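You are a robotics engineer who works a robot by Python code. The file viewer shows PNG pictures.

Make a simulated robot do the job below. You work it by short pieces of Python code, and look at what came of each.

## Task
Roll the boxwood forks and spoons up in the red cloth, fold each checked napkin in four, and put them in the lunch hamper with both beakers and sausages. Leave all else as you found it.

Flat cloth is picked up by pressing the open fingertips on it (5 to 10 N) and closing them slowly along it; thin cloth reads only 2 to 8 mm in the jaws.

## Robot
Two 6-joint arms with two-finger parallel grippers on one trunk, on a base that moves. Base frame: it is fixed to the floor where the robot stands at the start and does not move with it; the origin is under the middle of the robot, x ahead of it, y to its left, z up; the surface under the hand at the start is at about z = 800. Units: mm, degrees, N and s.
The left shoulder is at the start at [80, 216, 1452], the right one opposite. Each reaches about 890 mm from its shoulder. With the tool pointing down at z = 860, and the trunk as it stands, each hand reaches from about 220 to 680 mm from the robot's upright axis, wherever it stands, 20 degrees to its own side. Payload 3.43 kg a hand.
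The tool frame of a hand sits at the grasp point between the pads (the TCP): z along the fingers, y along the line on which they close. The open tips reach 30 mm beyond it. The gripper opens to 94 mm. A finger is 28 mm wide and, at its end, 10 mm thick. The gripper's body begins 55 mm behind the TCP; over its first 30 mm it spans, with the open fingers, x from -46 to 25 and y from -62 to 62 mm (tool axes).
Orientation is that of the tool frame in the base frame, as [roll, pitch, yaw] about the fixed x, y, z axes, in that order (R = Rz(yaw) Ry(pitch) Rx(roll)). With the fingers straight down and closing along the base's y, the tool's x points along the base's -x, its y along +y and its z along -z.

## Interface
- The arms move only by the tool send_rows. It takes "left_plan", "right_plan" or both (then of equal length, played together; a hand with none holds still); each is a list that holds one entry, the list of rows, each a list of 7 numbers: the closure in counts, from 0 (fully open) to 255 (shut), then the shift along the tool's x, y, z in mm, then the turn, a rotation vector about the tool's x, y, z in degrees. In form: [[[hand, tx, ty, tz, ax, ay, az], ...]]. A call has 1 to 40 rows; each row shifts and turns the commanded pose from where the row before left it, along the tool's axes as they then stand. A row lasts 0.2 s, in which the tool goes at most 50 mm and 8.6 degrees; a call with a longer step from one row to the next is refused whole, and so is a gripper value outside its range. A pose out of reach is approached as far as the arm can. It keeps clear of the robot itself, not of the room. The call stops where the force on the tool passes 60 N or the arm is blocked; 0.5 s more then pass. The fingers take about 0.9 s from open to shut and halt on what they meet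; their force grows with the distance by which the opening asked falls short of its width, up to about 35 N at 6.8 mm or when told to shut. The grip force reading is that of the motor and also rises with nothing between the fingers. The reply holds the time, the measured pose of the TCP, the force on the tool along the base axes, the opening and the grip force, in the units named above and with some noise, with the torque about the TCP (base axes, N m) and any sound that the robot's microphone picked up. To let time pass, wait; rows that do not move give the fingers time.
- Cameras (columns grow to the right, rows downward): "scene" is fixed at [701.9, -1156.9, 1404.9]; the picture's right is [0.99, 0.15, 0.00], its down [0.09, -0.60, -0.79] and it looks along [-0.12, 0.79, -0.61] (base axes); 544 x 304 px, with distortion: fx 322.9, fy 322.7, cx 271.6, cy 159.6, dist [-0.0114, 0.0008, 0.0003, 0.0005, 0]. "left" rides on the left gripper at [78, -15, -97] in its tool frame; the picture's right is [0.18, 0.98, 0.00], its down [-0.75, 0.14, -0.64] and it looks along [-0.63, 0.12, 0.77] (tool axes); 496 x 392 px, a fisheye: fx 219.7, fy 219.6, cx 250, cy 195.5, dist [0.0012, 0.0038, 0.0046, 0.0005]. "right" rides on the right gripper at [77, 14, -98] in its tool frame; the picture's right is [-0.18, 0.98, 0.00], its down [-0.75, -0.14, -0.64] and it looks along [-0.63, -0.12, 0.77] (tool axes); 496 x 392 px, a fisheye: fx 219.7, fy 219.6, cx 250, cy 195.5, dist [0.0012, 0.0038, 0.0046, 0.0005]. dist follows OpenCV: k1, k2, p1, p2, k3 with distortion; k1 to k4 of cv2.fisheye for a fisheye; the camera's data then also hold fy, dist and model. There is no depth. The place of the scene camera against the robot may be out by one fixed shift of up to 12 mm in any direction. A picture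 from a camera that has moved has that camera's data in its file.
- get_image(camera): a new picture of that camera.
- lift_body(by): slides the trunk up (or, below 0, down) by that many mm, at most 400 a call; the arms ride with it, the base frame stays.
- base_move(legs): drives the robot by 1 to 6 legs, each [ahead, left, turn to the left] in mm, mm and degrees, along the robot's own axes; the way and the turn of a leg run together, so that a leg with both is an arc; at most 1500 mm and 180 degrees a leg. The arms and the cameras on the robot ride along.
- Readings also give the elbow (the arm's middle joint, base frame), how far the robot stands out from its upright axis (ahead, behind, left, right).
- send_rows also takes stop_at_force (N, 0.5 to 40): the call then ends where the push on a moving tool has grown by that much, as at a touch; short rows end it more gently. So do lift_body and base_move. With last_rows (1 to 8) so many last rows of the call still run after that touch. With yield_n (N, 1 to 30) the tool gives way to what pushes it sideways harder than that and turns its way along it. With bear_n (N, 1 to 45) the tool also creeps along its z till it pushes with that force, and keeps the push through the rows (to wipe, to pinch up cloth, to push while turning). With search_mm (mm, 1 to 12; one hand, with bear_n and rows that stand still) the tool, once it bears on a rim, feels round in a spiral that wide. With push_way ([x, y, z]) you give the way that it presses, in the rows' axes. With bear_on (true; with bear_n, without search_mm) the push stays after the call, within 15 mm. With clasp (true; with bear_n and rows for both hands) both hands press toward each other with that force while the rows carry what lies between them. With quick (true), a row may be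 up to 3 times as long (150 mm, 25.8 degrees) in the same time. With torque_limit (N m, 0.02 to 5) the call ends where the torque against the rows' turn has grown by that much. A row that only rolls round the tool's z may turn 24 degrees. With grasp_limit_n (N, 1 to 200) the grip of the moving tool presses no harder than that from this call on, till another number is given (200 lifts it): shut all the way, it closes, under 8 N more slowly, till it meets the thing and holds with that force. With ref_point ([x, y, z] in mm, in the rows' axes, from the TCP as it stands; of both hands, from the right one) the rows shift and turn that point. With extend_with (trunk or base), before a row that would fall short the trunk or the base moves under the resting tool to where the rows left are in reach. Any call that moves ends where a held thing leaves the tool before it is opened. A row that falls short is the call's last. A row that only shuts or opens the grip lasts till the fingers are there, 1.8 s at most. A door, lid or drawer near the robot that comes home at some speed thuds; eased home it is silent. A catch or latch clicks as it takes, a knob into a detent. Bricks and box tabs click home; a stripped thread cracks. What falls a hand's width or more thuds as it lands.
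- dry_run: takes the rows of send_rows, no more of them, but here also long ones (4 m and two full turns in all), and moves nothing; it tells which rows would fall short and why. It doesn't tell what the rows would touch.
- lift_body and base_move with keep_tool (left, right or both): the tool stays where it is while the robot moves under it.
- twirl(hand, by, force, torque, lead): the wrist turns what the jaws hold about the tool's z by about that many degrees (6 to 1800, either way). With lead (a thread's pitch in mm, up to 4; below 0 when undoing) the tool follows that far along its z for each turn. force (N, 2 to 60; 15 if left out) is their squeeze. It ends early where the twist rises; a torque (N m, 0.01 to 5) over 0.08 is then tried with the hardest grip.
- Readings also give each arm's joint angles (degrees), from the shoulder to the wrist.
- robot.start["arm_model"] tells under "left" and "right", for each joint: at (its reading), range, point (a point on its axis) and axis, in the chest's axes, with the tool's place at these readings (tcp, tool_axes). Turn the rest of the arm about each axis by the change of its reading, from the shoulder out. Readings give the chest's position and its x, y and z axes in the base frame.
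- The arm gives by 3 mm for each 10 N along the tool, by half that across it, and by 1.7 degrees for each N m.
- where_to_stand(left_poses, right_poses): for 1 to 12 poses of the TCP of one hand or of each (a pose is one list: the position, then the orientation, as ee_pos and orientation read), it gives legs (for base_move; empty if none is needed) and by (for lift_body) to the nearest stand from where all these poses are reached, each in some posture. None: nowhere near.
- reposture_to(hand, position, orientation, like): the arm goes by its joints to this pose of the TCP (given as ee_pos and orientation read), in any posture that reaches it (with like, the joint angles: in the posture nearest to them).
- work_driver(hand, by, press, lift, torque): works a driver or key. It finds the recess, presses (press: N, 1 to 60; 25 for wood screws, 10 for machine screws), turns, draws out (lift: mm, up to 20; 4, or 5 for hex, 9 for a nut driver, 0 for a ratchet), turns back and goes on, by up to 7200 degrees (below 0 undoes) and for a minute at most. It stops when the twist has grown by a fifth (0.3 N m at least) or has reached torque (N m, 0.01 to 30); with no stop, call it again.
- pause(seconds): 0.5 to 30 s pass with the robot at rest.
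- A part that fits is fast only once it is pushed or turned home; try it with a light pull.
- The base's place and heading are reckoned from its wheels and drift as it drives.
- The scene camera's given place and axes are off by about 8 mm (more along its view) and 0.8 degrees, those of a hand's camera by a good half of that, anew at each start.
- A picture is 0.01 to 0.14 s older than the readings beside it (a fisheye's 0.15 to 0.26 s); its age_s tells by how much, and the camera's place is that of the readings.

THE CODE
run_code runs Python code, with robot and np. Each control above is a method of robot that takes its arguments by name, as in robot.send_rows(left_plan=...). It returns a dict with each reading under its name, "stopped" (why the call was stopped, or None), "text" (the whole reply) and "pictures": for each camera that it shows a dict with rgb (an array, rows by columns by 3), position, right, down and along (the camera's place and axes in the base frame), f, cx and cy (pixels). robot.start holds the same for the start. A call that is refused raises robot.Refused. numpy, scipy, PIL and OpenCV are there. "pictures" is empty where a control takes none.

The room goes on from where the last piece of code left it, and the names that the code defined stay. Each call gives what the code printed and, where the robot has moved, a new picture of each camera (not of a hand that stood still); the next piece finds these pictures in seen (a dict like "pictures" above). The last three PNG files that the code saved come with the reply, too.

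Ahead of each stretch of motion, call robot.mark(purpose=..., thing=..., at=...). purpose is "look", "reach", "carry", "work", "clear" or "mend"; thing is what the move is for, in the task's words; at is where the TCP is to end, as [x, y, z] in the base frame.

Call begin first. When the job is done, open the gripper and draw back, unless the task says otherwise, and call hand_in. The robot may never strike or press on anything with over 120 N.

Request:
begin()

```text
The code runs in /workdir/runs/start0.
time_s: 0.0
left_ee_pos: [451.5, 91.6, 984.9]
left_orientation: [-180.0, 0.0, -179.9]
left_wrist_force: [0.0, 0.0, 0.0]
left_ft_torque: [0.0, 0.0, 0.0]
left_finger_gap: 94.1
left_finger_force: 0.0
left_joint angles: [-18.5, 7.7, 0.0, 105.8, 0.0, -113.5, 18.5]
left_elbow: [161.0, 189.0, 1098.0]
right_ee_pos: [414.4, -260.3, 947.8]
right_orientation: [-180.0, 0.0, -180.0]
right_wrist_force: [0.0, 0.0, 0.0]
right_ft_torque: [0.0, 0.0, 0.0]
right_finger_gap: 94.1
right_finger_force: 0.2
right_joint angles: [7.6, -2.0, 0.0, 110.4, 0.0, -108.4, -7.6]
right_elbow: [104.0, -219.0, 1088.0]
trunk travel left (down, up): [-783.0, 57.0]
robot x, y, heading: [-0.6, 3.0, -0.3]
stands out: [500.0, 330.0, 300.0, 320.0]
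chest position: [0.3, -0.0, 1451.5]
chest axes: [[1.0, 0.0, -0.0002], [0.0, 1.0, 0.0], [0.0002, 0.0, 1.0]]
at 0 s; pictures: scene, right, left
```

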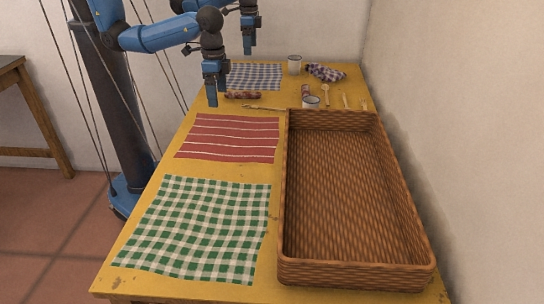

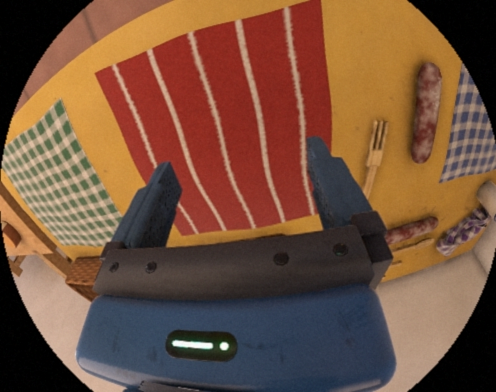

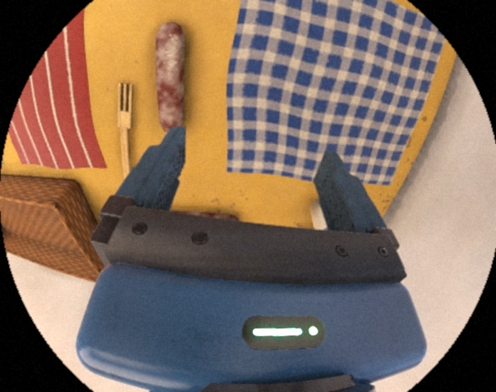

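```python
import cv2, numpy as np, json
from PIL import Image
S=robot.start
print(S.keys())
for k,p in S['pictures'].items():
    print(k,{a:(b if a!='rgb' else b.shape) for a,b in p.items()})
print(S['arm_model'])
def save(name,rgb,sc=3,box=None):
    im=Image.fromarray(rgb)
    if box: im=im.crop(box)
    im=im.resize((int(im.width*sc),int(im.height*sc)),Image.LANCZOS)
    im.save(name)
P0=S['pictures']
save('a.png',P0['scene']['rgb'],3)
save('b.png',P0['scene']['rgb'],7,(200,40,400,130))
save('c.png',P0['right']['rgb'],3)
```

```text
dict_keys(['stopped', 'text', 'time_s', 'left_ee_pos', 'left_orientation', 'left_wrist_force', 'left_ft_torque', 'left_finger_gap', 'left_finger_force', 'left_joint angles', 'left_elbow', 'right_ee_pos', 'right_orientation', 'right_wrist_force', 'right_ft_torque', 'right_finger_gap', 'right_finger_force', 'right_joint angles', 'right_elbow', 'trunk travel left (down, up)', 'robot x, y, heading', 'stands out', 'chest position', 'chest axes', 'pictures', 'arm_model'])
scene {'position': array([  701.9, -1156.9,  1404.9]), 'right': array([0.9891, 0.1473, 0.    ]), 'down': array([ 0.0895, -0.601 , -0.7942]), 'along': array([-0.117 ,  0.7855, -0.6076]), 'f': 322.9, 'cx': 271.6, 'cy': 159.6, 'fy': 322.7, 'dist': array([-0.0114,  0.0008,  0.0003,  0.0005,  0.    ]), 'model': 'radial', 'age_s': 0.127, 'rgb': (304, 544, 3)}
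right {'position': array([ 336.6, -245.8, 1043.9]), 'right': array([1.852e-01, 9.827e-01, 5.000e-04]), 'down': array([ 0.7525, -0.1422,  0.643 ]), 'along': array([ 0.632 , -0.1187, -0.7659]), 'f': 219.7, 'cx': 250.0, 'cy': 195.5, 'fy': 219.6, 'dist': array([0.0012, 0.0038, 0.0046, 0.0005]), 'model': 'fisheye', 'age_s': 0.204, 'rgb': (392, 496, 3)}
left {'position': array([ 372.7,   75.9, 1081. ]), 'right': array([-1.842e-01,  9.829e-01,  1.000e-04]), 'down': array([0.7524, 0.141 , 0.6433]), 'along': array([ 0.6323,  0.1185, -0.7656]), 'f': 219.7, 'cx': 250.0, 'cy': 195.5, 'fy': 219.6, 'dist': array([0.0012, 0.0038, 0.0046, 0.0005]), 'model': 'fisheye', 'age_s': 0.205, 'rgb': (392, 496, 3)}
{'left': {'at': [-18.46, 7.73, 0.0, 105.76, 0.01, -113.46, 18.55], 'range': [[-107.0, 107.0], [-66.0, 124.0], [0.0, 0.0], [2.0, 147.0], [-164.0, 164.0], [-115.0, 115.0], [-172.0, 172.0]], 'point': [[79.7, 215.7, 102.1], [79.7, 215.7, 0.2], [93.6, 211.0, -107.5], [160.8, 188.6, -353.9], [263.2, 154.4, -347.4], [451.1, 91.7, -261.2], [451.1, 91.7, -331.2]], 'axis': [[-0.0002, 0.0, 1.0], [-0.3166, -0.9485, 0.0], [0.0, 0.0, 0.0], [-0.3166, -0.9485, 0.0], [-0.8699, 0.2904, -0.3988], [-0.3167, -0.9485, 0.0002], [-0.0006, 0.0004, 1.0]], 'slides': [False, False, False, False, False, False, False], 'tcp': [451.2, 91.7, -466.2], 'tool_axes': [[-1.0, -0.0015, -0.0006], [-0.0015, 1.0, -0.0004], [0.0006, -0.0004, -1.0]]}, 'right': {'at': [7.6, -2.03, 0.0, 110.39, -0.02, -108.35, -7.6], 'range': [[-107.0, 107.0], [-66.0, 124.0], [0.0, 0.0], [2.0, 147.0], [-164.0, 164.0], [-115.0, 115.0], [-172.0, 172.0]], 'point': [[79.7, -215.6, 102.1], [79.7, -215.6, 0.2], [75.9, -215.1, -108.4], [103.7, -218.8, -363.3], [210.9, -233.1, -366.4], [414.0, -260.2, -298.4], [414.1, -260.2, -368.4]], 'axis': [[0.0002,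 0.0, -1.0], [-0.1322, -0.9912, 0.0], [0.0, 0.0, 0.0], [-0.1322, -0.9912, 0.0], [0.9407, -0.1255, 0.3151], [-0.1323, -0.9912, 0.0003], [0.0002, -0.0003, -1.0]], 'slides': [False, False, False, False, False, False, False], 'tcp': [414.1, -260.2, -503.4], 'tool_axes': [[-1.0, 0.0, -0.0002], [0.0, 1.0, -0.0003], [0.0002, -0.0003, -1.0]]}}
at 0 s; pictures: a.png, b.png, c.png
```

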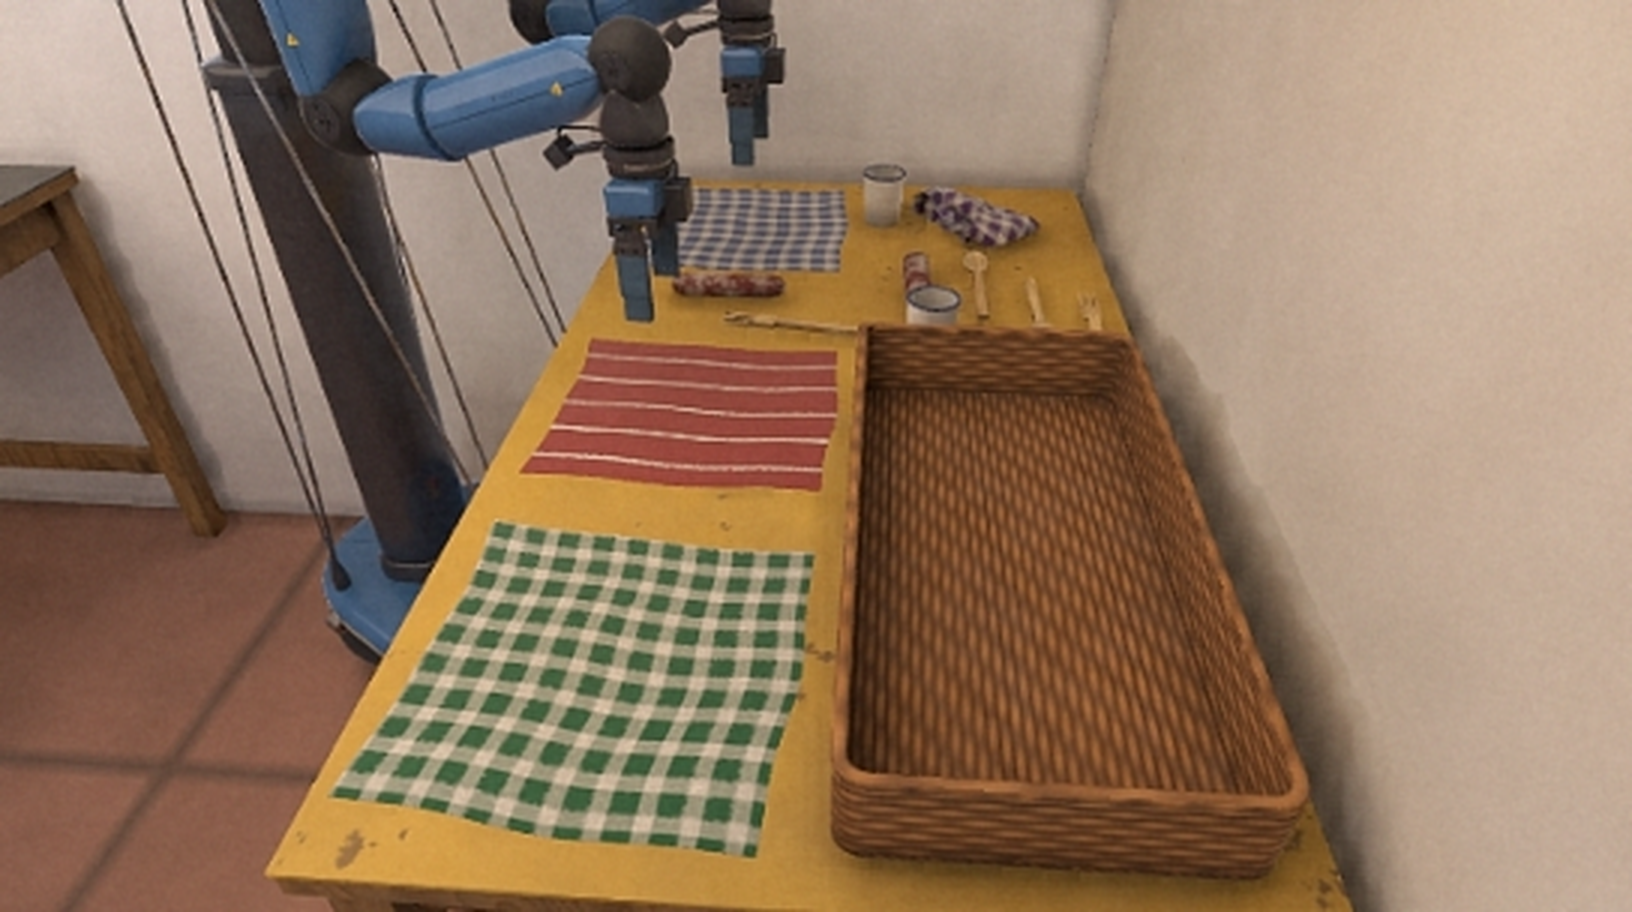

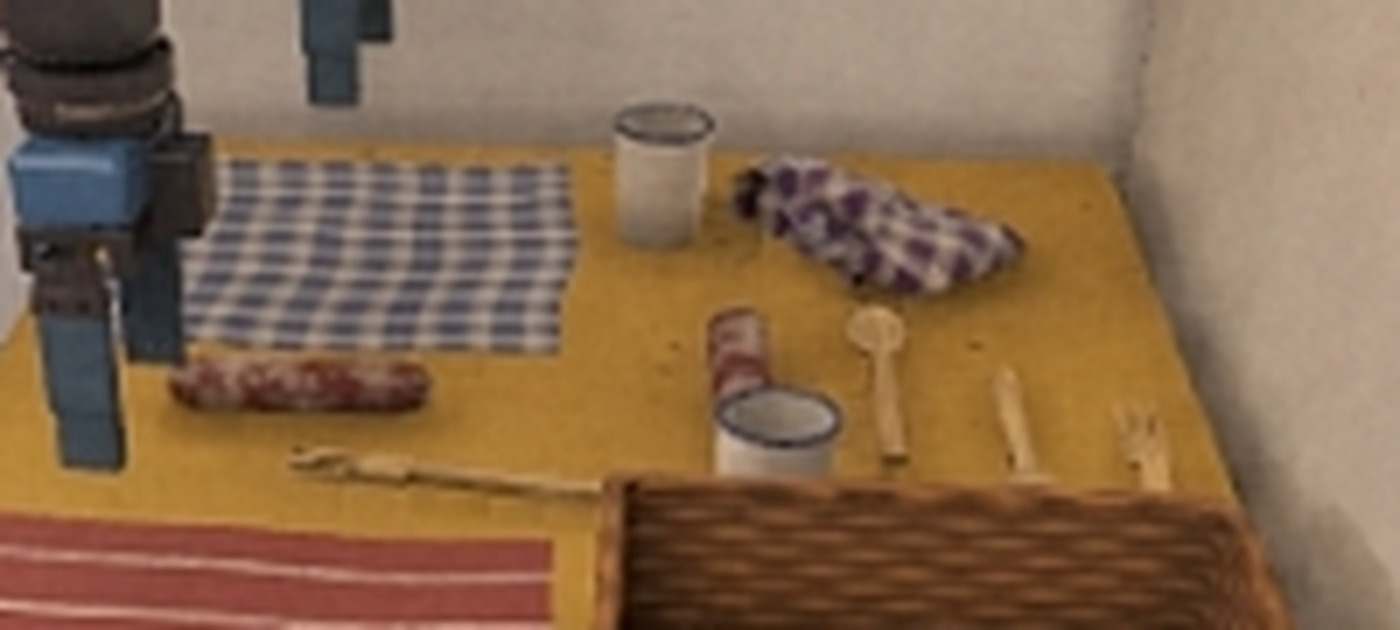

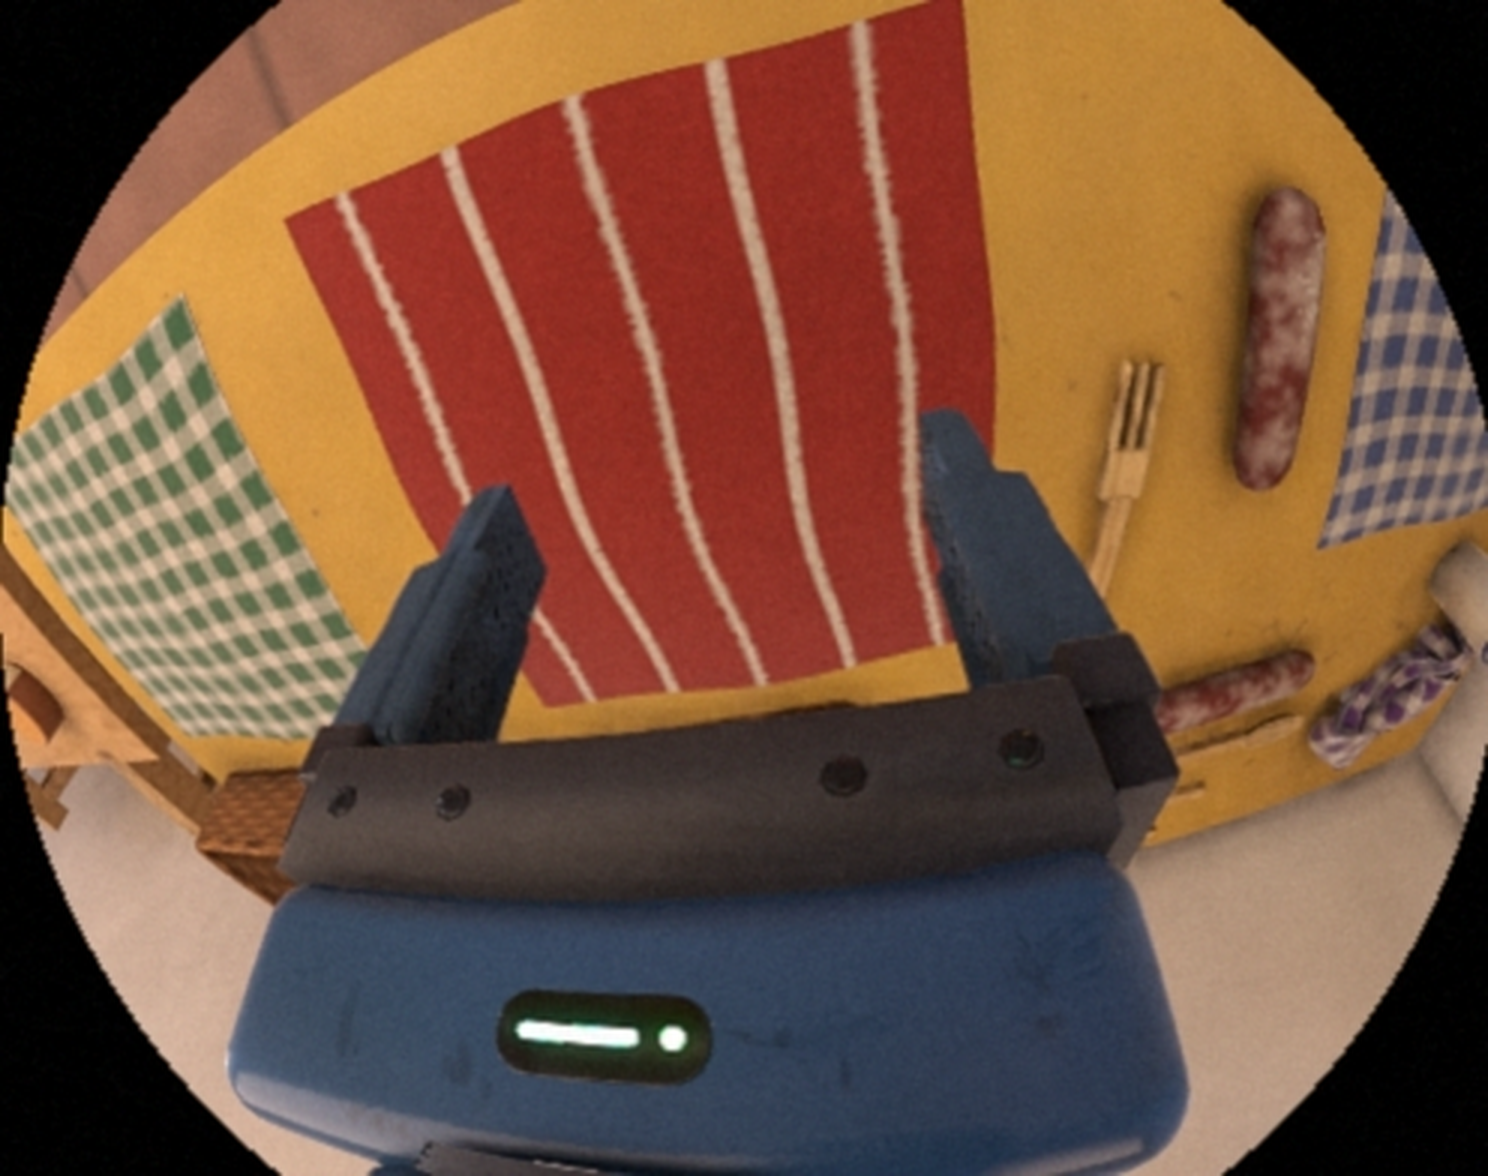

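```python
def proj(p,X):
    X=np.asarray(X,float); d=X-np.asarray(p['position'])
    x=d@np.asarray(p['right']); y=d@np.asarray(p['down']); z=d@np.asarray(p['along'])
    k=p['dist']
    if p['model']=='fisheye':
        r=np.hypot(x,y)+1e-9; th=np.arctan2(r,z)
        td=th*(1+k[0]*th**2+k[1]*th**4+k[2]*th**6+k[3]*th**8)
        u=p['f']*td*x/r+p['cx']; v=p['fy']*td*y/r+p['cy']
        bad=th>1.35
    else:
        a=x/z;b=y/z;r2=a*a+b*b
        s=1+k[0]*r2+k[1]*r2**2+k[4]*r2**3
        u=p['f']*(a*s+2*k[2]*a*b+k[3]*(r2+2*a*a))+p['cx']; v=p['fy']*(b*s+k[2]*(r2+2*b*b)+2*k[3]*a*b)+p['cy']
        bad=z<=0
    u=np.where(bad,-1e4,u); v=np.where(bad,-1e4,v)
    return np.stack([u,v],-1)
def ray(p,u,v):
    K=np.array([[p['f'],0,p['cx']],[0,p['fy'],p['cy']],[0,0,1.]])
    if p['model']=='fisheye':
        a=(u-p['cx'])/p['f']; b=(v-p['cy'])/p['fy']; td=np.hypot(a,b)+1e-12; th=td;k=p['dist']
        for i in range(30): th=td/(1+k[0]*th**2+k[1]*th**4+k[2]*th**6+k[3]*th**8)
        c=np.array([np.sin(th)*a/td,np.sin(th)*b/td,np.cos(th)])
    else:
        q=cv2.undistortPoints(np.array([[[u,v]]],float),K,np.asarray(p['dist']))[0,0]; c=np.array([q[0],q[1],1.])
    d=c[0]*np.asarray(p['right'])+c[1]*np.asarray(p['down'])+c[2]*np.asarray(p['along'])
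    return d/np.linalg.norm(d)
def onz(p,u,v,z=800):
    d=ray(p,u,v); o=np.asarray(p['position']); return o+d*(z-o[2])/d[2]
def tri(obs):
    A=np.zeros((3,3));b=np.zeros(3)
    for p,u,v in obs:
        d=ray(p,u,v);M=np.eye(3)-np.outer(d,d);A+=M;b+=M@np.asarray(p['position'])
    X=np.linalg.solve(A,b)
    return X,[np.round(proj(p,X)-[u,v],1) for p,u,v in obs]
def ortho(p,name,xr=(250,1050),yr=(-900,550),z=800,sc=1.0,grid=50,pts=None):
    # picture: up = +x, left = +y
    W=int((yr[1]-yr[0])*sc);H=int((xr[1]-xr[0])*sc)
    ys=yr[1]-np.arange(W)/sc; xs=xr[1]-np.arange(H)/sc
    X=np.stack([np.repeat(xs[:,None],W,1),np.repeat(ys[None],H,0),np.full((H,W),float(z))],-1)
    uv=proj(p,X).astype(np.float32)
    im=cv2.remap(p['rgb'],uv[...,0],uv[...,1],cv2.INTER_CUBIC)
    ov=im.copy()
    if grid:
        for x in range(int(np.ceil(xr[0]/grid))*grid,int(xr[1])+1,grid):
            r=int((xr[1]-x)*sc); cv2.line(ov,(0,r),(W,r),(0,255,255),1)
        for y in range(int(np.ceil(yr[0]/grid))*grid,int(yr[1])+1,grid):
            c=int((yr[1]-y)*sc); cv2.line(ov,(c,0),(c,H),(0,255,255),1)
        im=cv2.addWeighted(im,0.75,ov,0.25,0)
        for x in range(int(np.ceil(xr[0]/grid))*grid,int(xr[1])+1,grid):
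            r=int((xr[1]-x)*sc); cv2.putText(im,str(x),(2,r-2),0,0.4,(255,255,255),1)
        for y in range(int(np.ceil(yr[0]/grid))*grid,int(yr[1])+1,grid):
            c=int((yr[1]-y)*sc); cv2.putText(im,str(y),(c+1,12),0,0.38,(255,255,255),1)
    if pts is not None:
        for q in pts: cv2.circle(im,(int((yr[1]-q[1])*sc),int((xr[1]-q[0])*sc)),4,(0,255,0),1)
    if name: Image.fromarray(im).save(name)
    return im
ortho(P0['scene'],'a.png',sc=1.1)
ortho(P0['right'],'b.png',sc=1.1)
ortho(P0['left'],'c.png',sc=1.1)
```

```text
at 0 s; pictures: a.png, b.png, c.png
```

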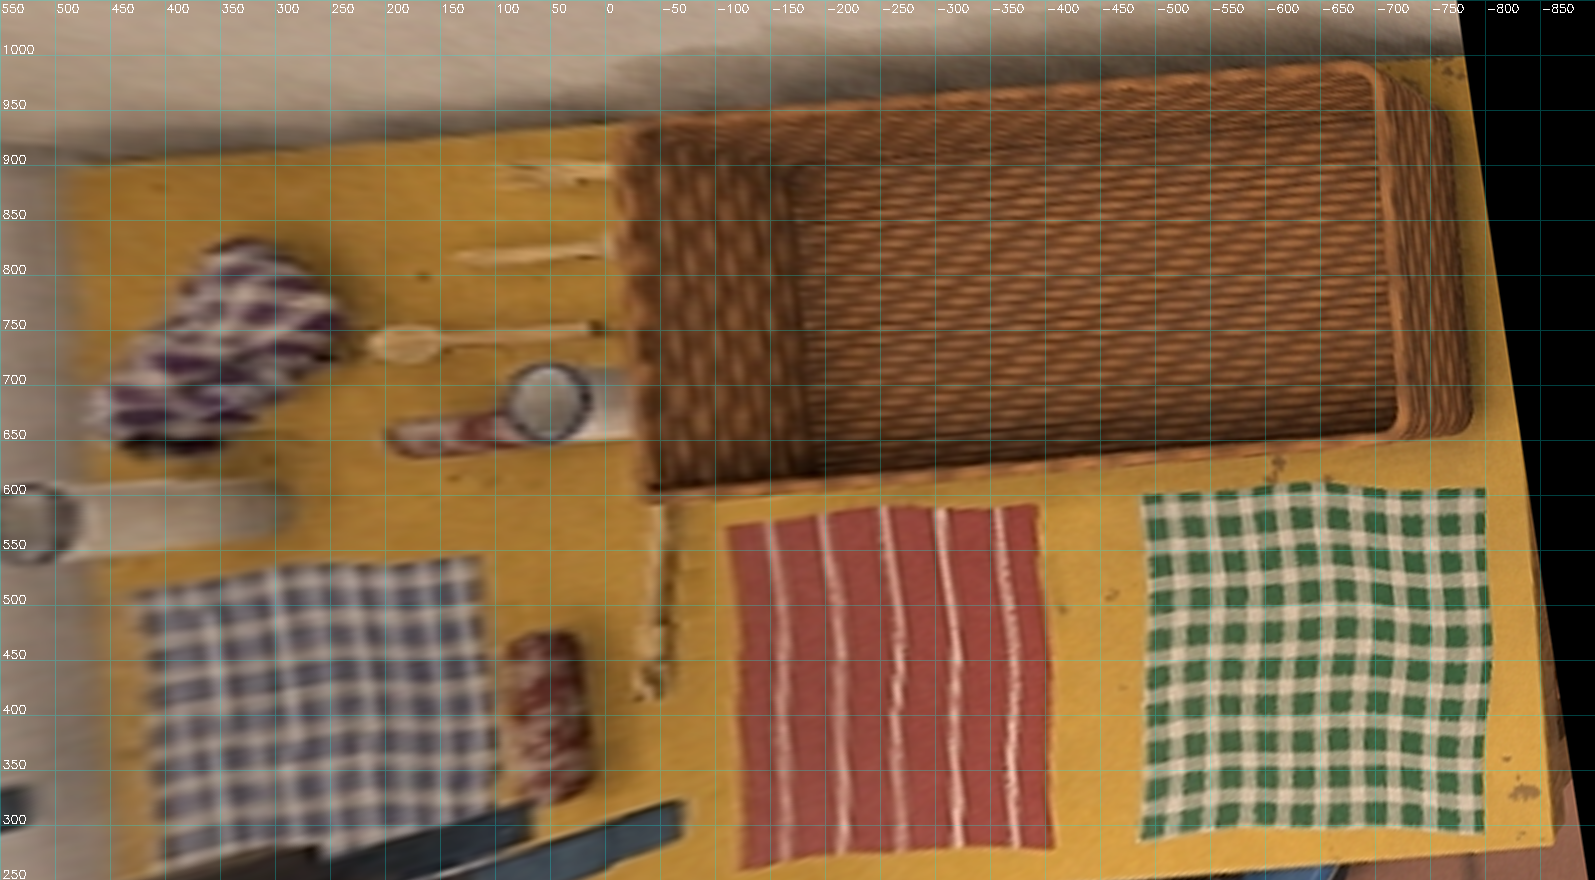

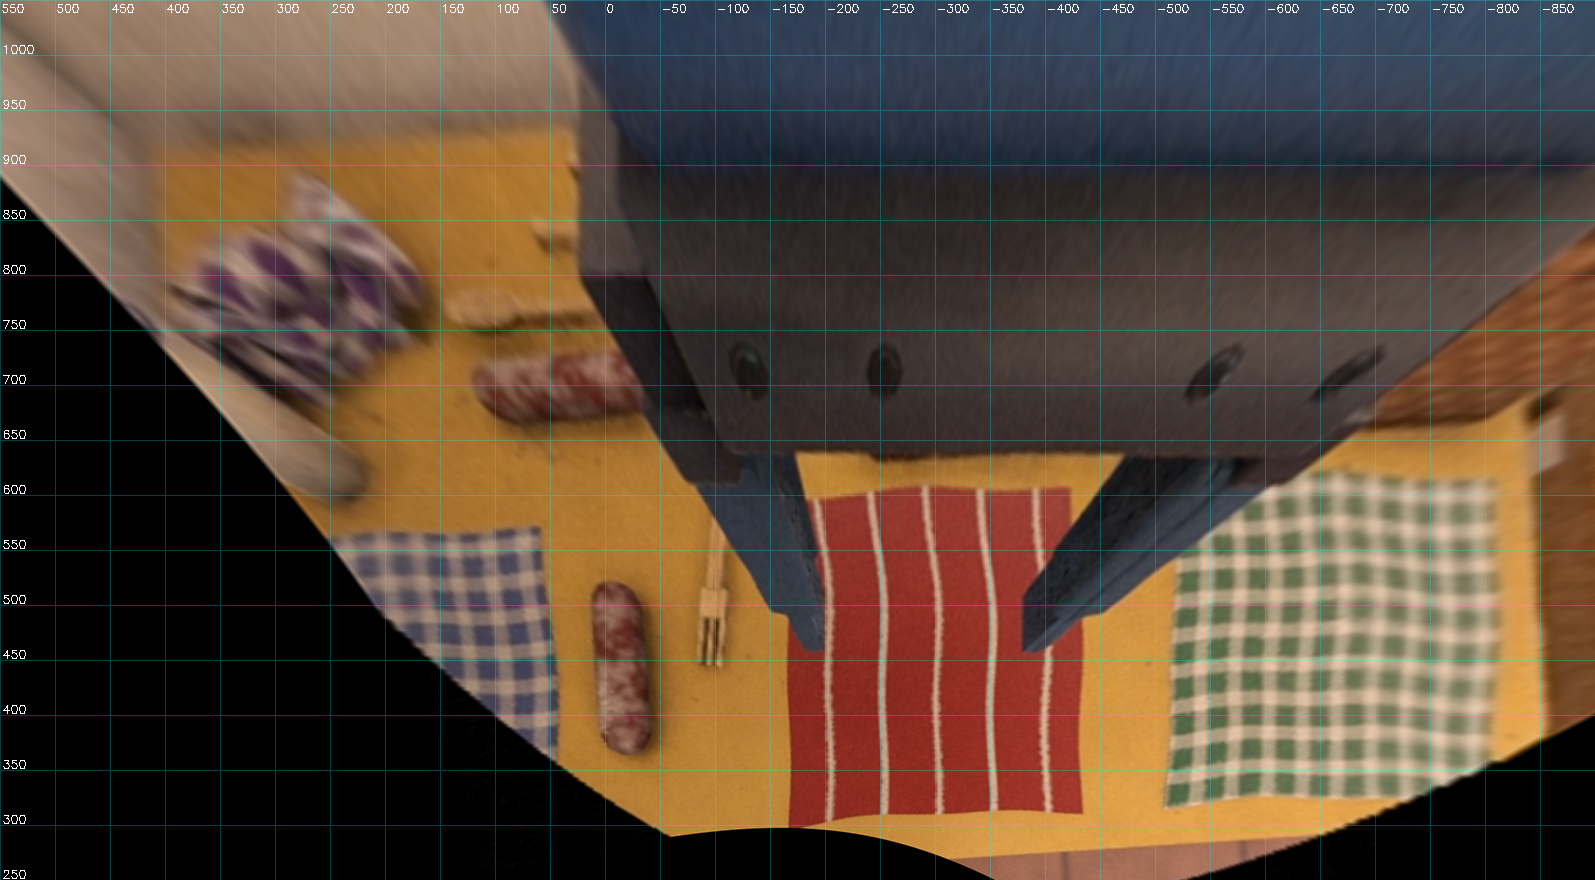

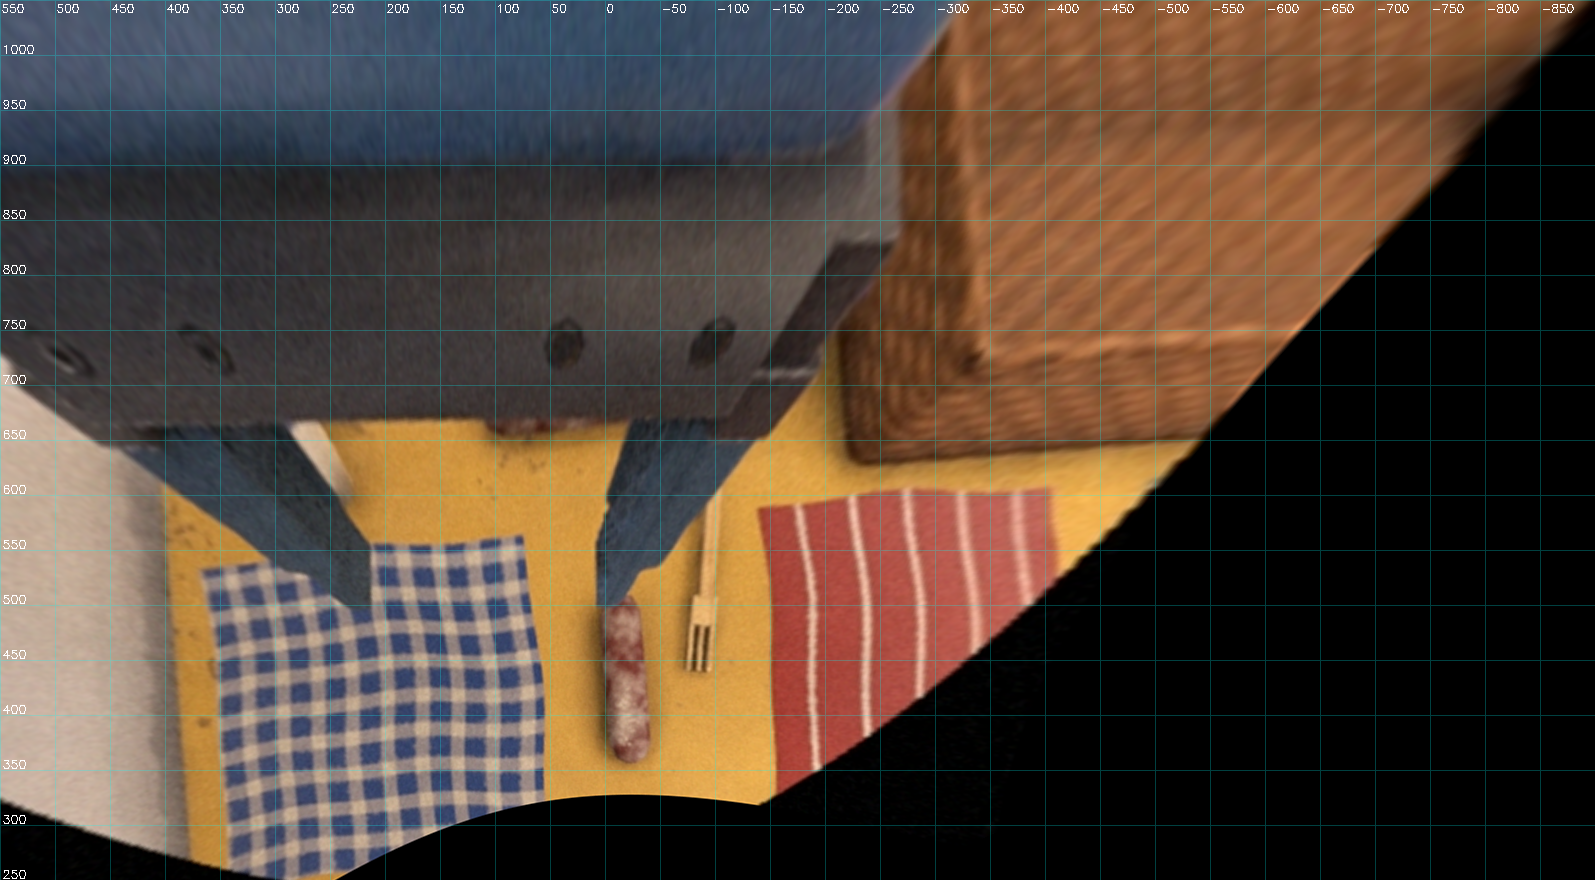

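```python
def grab(cam,n=4):
    ims=[]
    for i in range(n):
        r=robot.get_image(camera=cam); p=r['pictures'][cam]; ims.append(p['rgb'].astype(float))
    p=dict(p); p['rgb']=np.clip(np.mean(ims,0),0,255).astype(np.uint8); return p
A={c:grab(c,6) for c in ['scene','left','right']}
def zoom(p,name,box,sc=6,step=10):
    im=Image.fromarray(p['rgb']).crop(box); im=np.array(im.resize((im.width*sc,im.height*sc),Image.BICUBIC))
    for u in range((box[0]//step+1)*step,box[2],step):
        c=int((u-box[0]+0.5)*sc); cv2.line(im,(c,0),(c,6),(0,255,255),1)
        if u%(2*step)==0: cv2.putText(im,str(u),(c-12,18),0,0.4,(0,255,255),1)
    for v in range((box[1]//step+1)*step,box[3],step):
        r=int((v-box[1]+0.5)*sc); cv2.line(im,(0,r),(6,r),(0,255,255),1)
        if v%(2*step)==0: cv2.putText(im,str(v),(8,r+4),0,0.4,(0,255,255),1)
    Image.fromarray(im).save(name)
zoom(A['scene'],'a.png',(150,40,400,180),6)
zoom(A['left'],'b.png',(0,0,496,260),3)
zoom(A['right'],'c.png',(0,0,496,300),3)
```

```text
at 0 s; pictures: a.png, b.png, c.png
```

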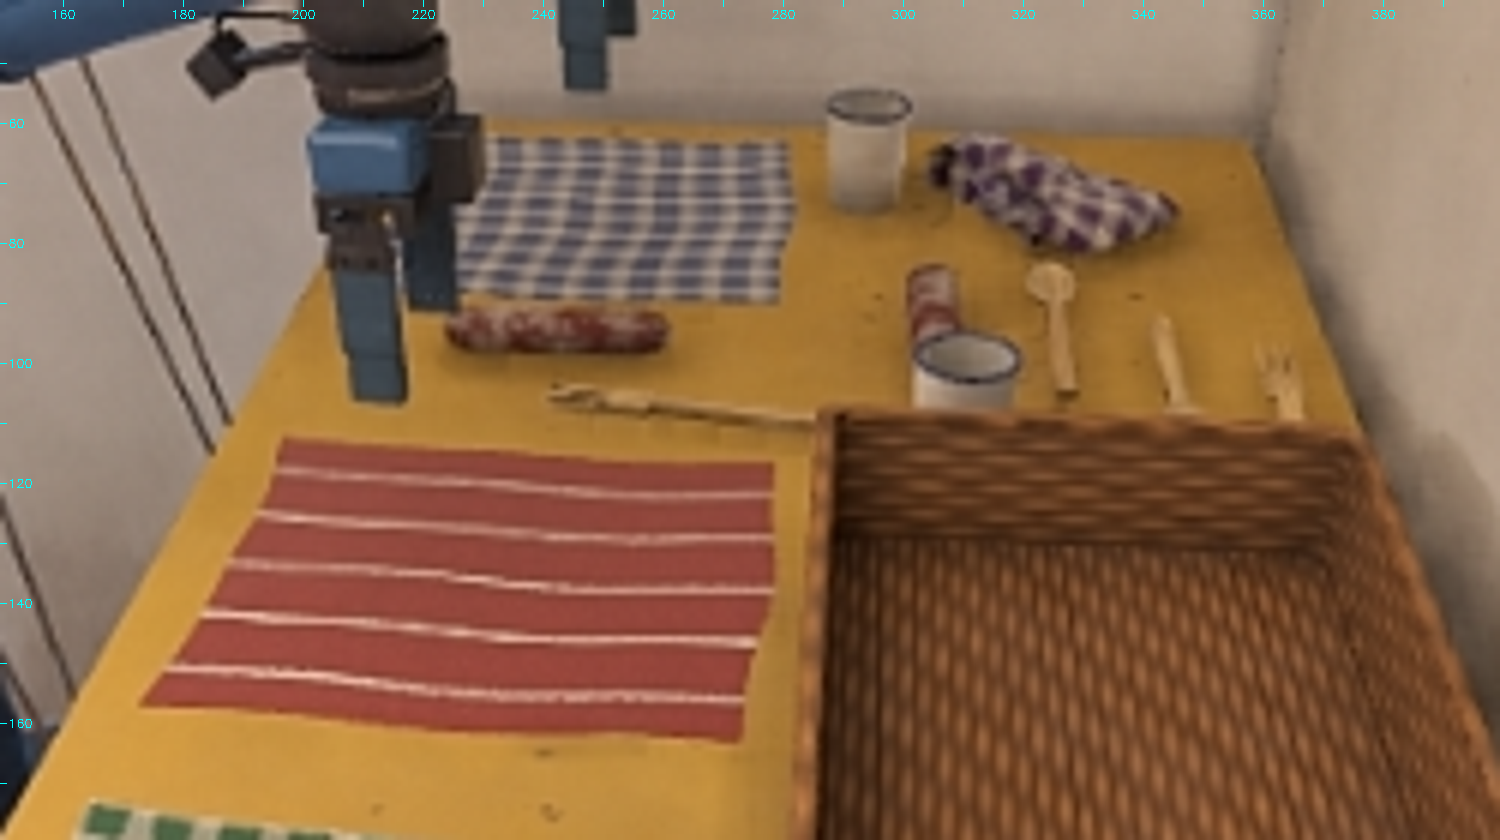

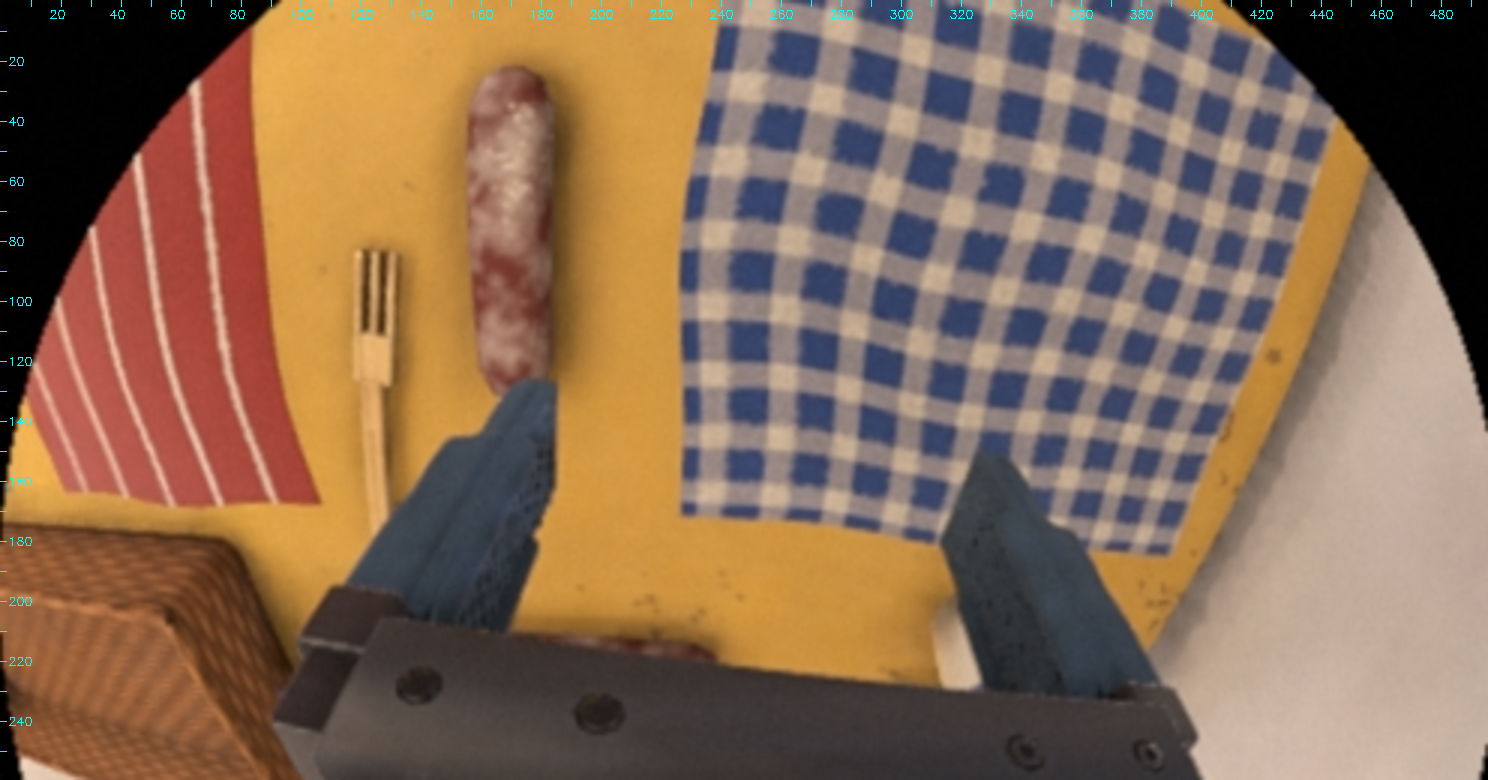

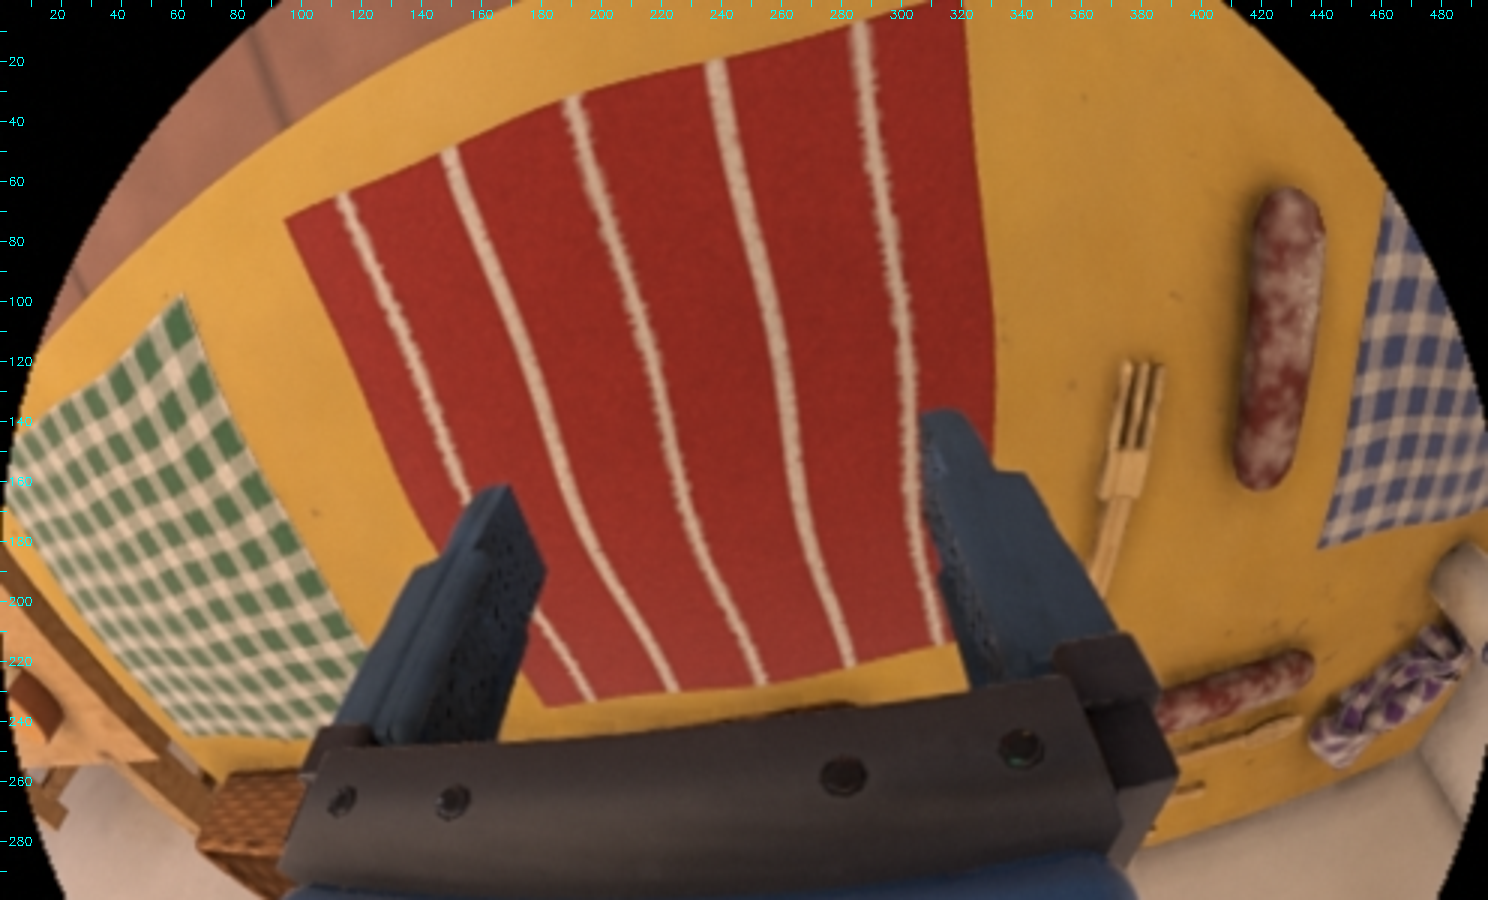

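```python
from scipy.optimize import least_squares
from scipy.spatial.transform import Rotation as Rot
sc_=lambda X,Y:(150+X/6-.5,40+Y/6-.5)
h_=lambda X,Y:(X/3-.5,Y/3-.5)
pts={
'rnl':{'scene':sc_(283,437)},
'rfl':{'scene':sc_(774,464),'left':h_(321,504)},
'rfr':{'scene':sc_(741,743),'left':h_(63,491),'right':h_(545,707)},
'rnr':{'scene':sc_(139,705),'right':h_(284,220)},
'f1':{'scene':sc_(773,494),'left':h_(275,502),'right':h_(938,644)},
'f2':{'scene':sc_(774,537),'left':h_(220,506),'right':h_(851,666)},
'f3':{'scene':sc_(774,590),'left':h_(172,506),'right':h_(762,685)},
'f4':{'scene':sc_(757,642),'left':h_(126,497),'right':h_(674,692)},
'f5':{'scene':sc_(745,700),'left':h_(85,491),'right':h_(593,702)},
'n1':{'scene':sc_(276,470),'right':h_(861,22)},
'n2':{'scene':sc_(259,514),'right':h_(715,61)},
'n3':{'scene':sc_(229,564),'right':h_(571,97)},
'n4':{'scene':sc_(203,613),'right':h_(449,149)},
'n5':{'scene':sc_(168,668),'right':h_(342,195)},
'bfr':{'scene':sc_(779,303),'left':h_(682,515),'right':h_(1317,549)},
'bfl':{'scene':sc_(788,142),'left':h_(1172,555)},
'gnl':{'scene':sc_(89,803),'right':h_(184,294)},
'gfr':{'scene':h_(755,857),'right':h_(188,736)},
}
def adj(p,d):  # d: shift (cam axes, mm), rotvec (cam axes, deg)
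    q=dict(p); M=np.stack([p['right'],p['down'],p['along']],1)
    q['position']=np.asarray(p['position'])+M@d[:3]
    M2=M@Rot.from_rotvec(np.radians(d[3:])).as_matrix()
    q['right'],q['down'],q['along']=M2.T
    return q
names=list(pts)
fixed=[(np.array([414.4,-260.3-55,917.8]),sc_(380,404)),(np.array([451.5,91.6-55,954.9]),sc_(586,90))]
def res(x):
    z=x[0]; C={c:adj(A[c],x[1+6*i:7+6*i]) for i,c in enumerate(['scene','left','right'])}
    r=[]
    for j,n in enumerate(names):
        X=np.r_[x[19+2*j:21+2*j],z]
        for c,uv in pts[n].items(): r+=list((proj(C[c],X)-uv)/0.5)
    for X,uv in fixed: r+=list((proj(C['scene'],X)-uv)/0.7)
    r+=list(x[1:4]/9)+list(x[4:7]/0.6)+list(x[7:10]/3)+list(x[10:13]/0.35)+list(x[13:16]/3)+list(x[16:19]/0.35)
    return np.array(r)
x0=np.r_[800,np.zeros(18),np.concatenate([onz(A['scene'],*pts[n]['scene'])[:2] for n in names])]
o=least_squares(res,x0); x=o.x
print(x[0],x[1:19].reshape(3,6).round(2),np.sqrt(np.mean(o.fun**2)))
for j,n in enumerate(names): print(n,x[19+2*j:21+2*j].round(1))
CAL={c:x[1+6*i:7+6*i].copy() for i,c in enumerate(['scene','left','right'])}
ZT=x[0]
ortho(adj(A['scene'],CAL['scene']),'a.png',z=ZT,sc=1.1,xr=(200,1050))
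```

```text
799.1095460943422 [[10.95 16.35  8.   -0.17  0.36  0.21]
 [-2.7   4.   -0.65 -0.33 -0.23  0.21]
 [ 5.44  0.51 -4.92 -0.04  0.23 -0.36]] 0.5160305529629957
rnl [ 292.8 -158.2]
rfl [ 595.7 -146. ]
rfr [ 612.7 -419.3]
rnr [ 309.9 -432.6]
f1 [ 598.8 -183.4]
f2 [ 606.7 -232.9]
f3 [ 612.8 -284.1]
f4 [ 610.2 -335. ]
f5 [ 610.7 -386.2]
n1 [ 301.3 -196.4]
n2 [ 308.4 -247.9]
n3 [ 308.8 -299.5]
n4 [ 312.4 -349.5]
n5 [ 312.1 -400.5]
bfr [571.6  72.3]
bfl [540.5 371.7]
gnl [ 315.7 -507.8]
gfr [ 623.6 -813. ]
at 0 s; pictures: a.png
```

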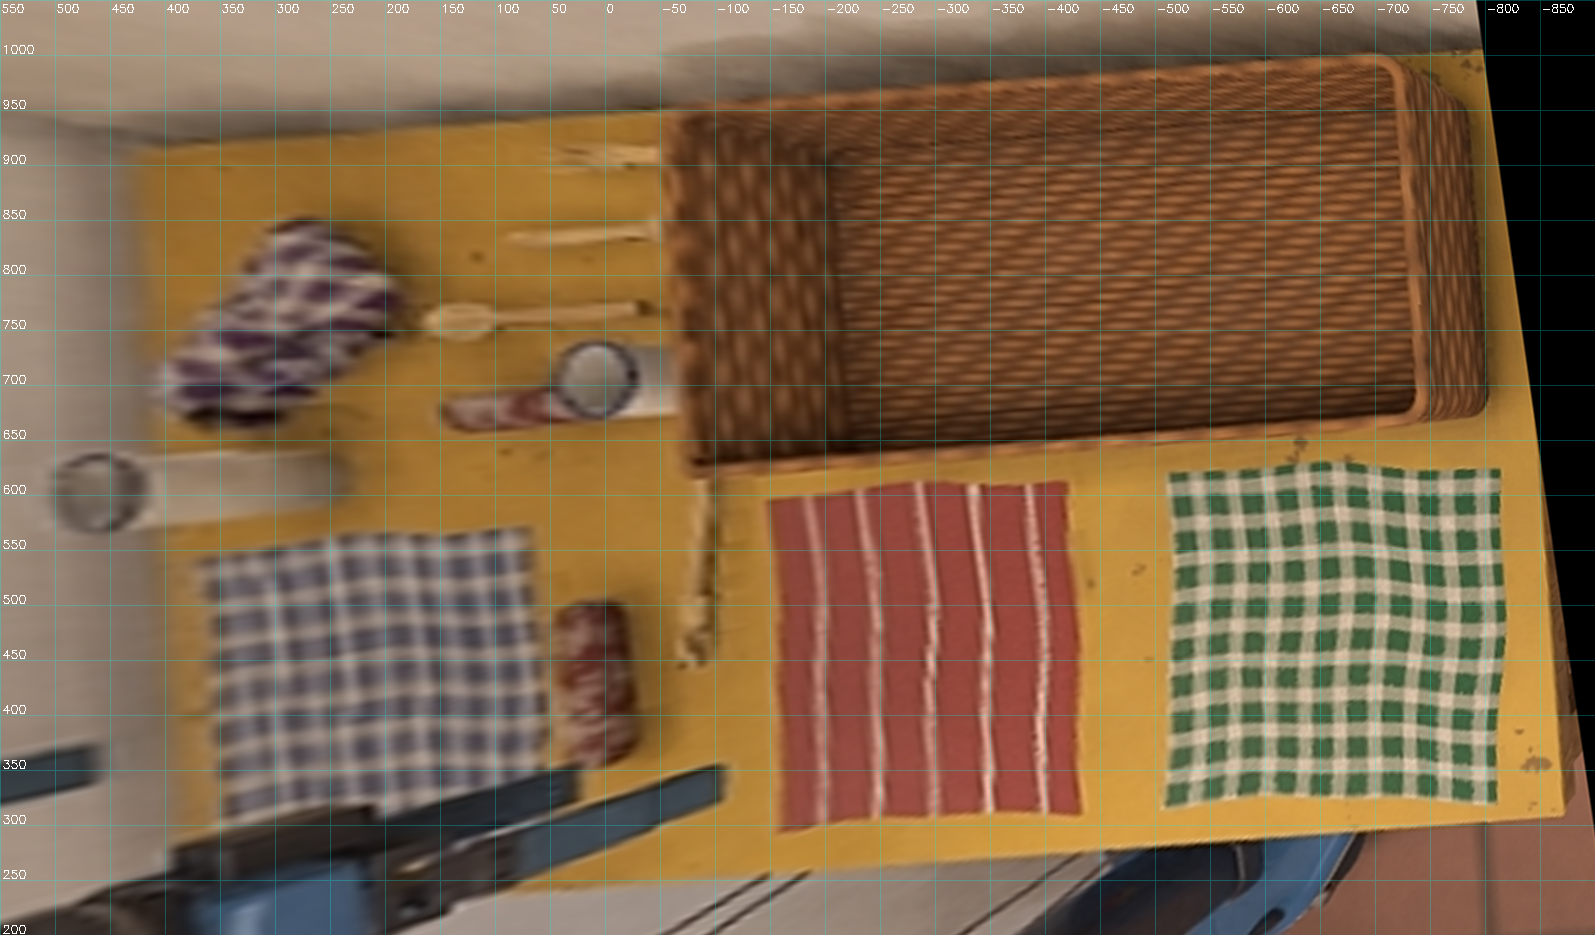

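```python
SC=adj(A['scene'],CAL['scene'])
zoom(A['scene'],'a.png',(0,0,250,304),4)
def pose_R(rpy): return Rot.from_euler('xyz',rpy,degrees=True).as_matrix()
for p in [[905,-40,830],[840,0,830],[765,50,830],[680,50,830]]:
    for o_ in ([180,0,180],[180,0,90],[180,0,-90]):
        try:
            r=robot.where_to_stand(left_poses=[p+o_]); print(p,o_,r['text'][:200])
        except Exception as e: print(e)
```

```text
[905, -40, 830] [180, 0, 180] legs: [[75.0, -75.0, 0.0], [0.0, 0.0, -60.0]]
by: -300.0
[905, -40, 830] [180, 0, 90] legs: [[75.0, -75.0, 0.0], [0.0, 0.0, -60.0]]
by: -300.0
[905, -40, 830] [180, 0, -90] legs: [[75.0, -75.0, 0.0], [0.0, 0.0, -60.0]]
by: -300.0
[840, 0, 830] [180, 0, 180] legs: [[75.0, 0.0, 0.0], [0.0, 0.0, -60.0]]
by: -200.0
[840, 0, 830] [180, 0, 90] legs: [[75.0, 0.0, 0.0], [0.0, 0.0, -60.0]]
by: -200.0
[840, 0, 830] [180, 0, -90] legs: [[75.0, 0.0, 0.0], [0.0, 0.0, -60.0]]
by: -200.0
[765, 50, 830] [180, 0, 180] legs: [[75.0, -75.0, 0.0], [0.0, 0.0, -30.0]]
by: -200.0
[765, 50, 830] [180, 0, 90] legs: [[75.0, -75.0, 0.0], [0.0, 0.0, -30.0]]
by: -200.0
[765, 50, 830] [180, 0, -90] legs: [[75.0, -75.0, 0.0], [0.0, 0.0, -30.0]]
by: -200.0
[680, 50, 830] [180, 0, 180] legs: [[75.0, 0.0, 0.0], [0.0, 0.0, -15.0]]
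by: -200.0
[680, 50, 830] [180, 0, 90] legs: [[75.0, 0.0, 0.0], [0.0, 0.0, -15.0]]
by: -200.0
[680, 50, 830] [180, 0, -90] legs: [[75.0, 0.0, 0.0], [0.0, 0.0, -15.0]]
by: -200.0
at 0 s; pictures: scene, a.png
```

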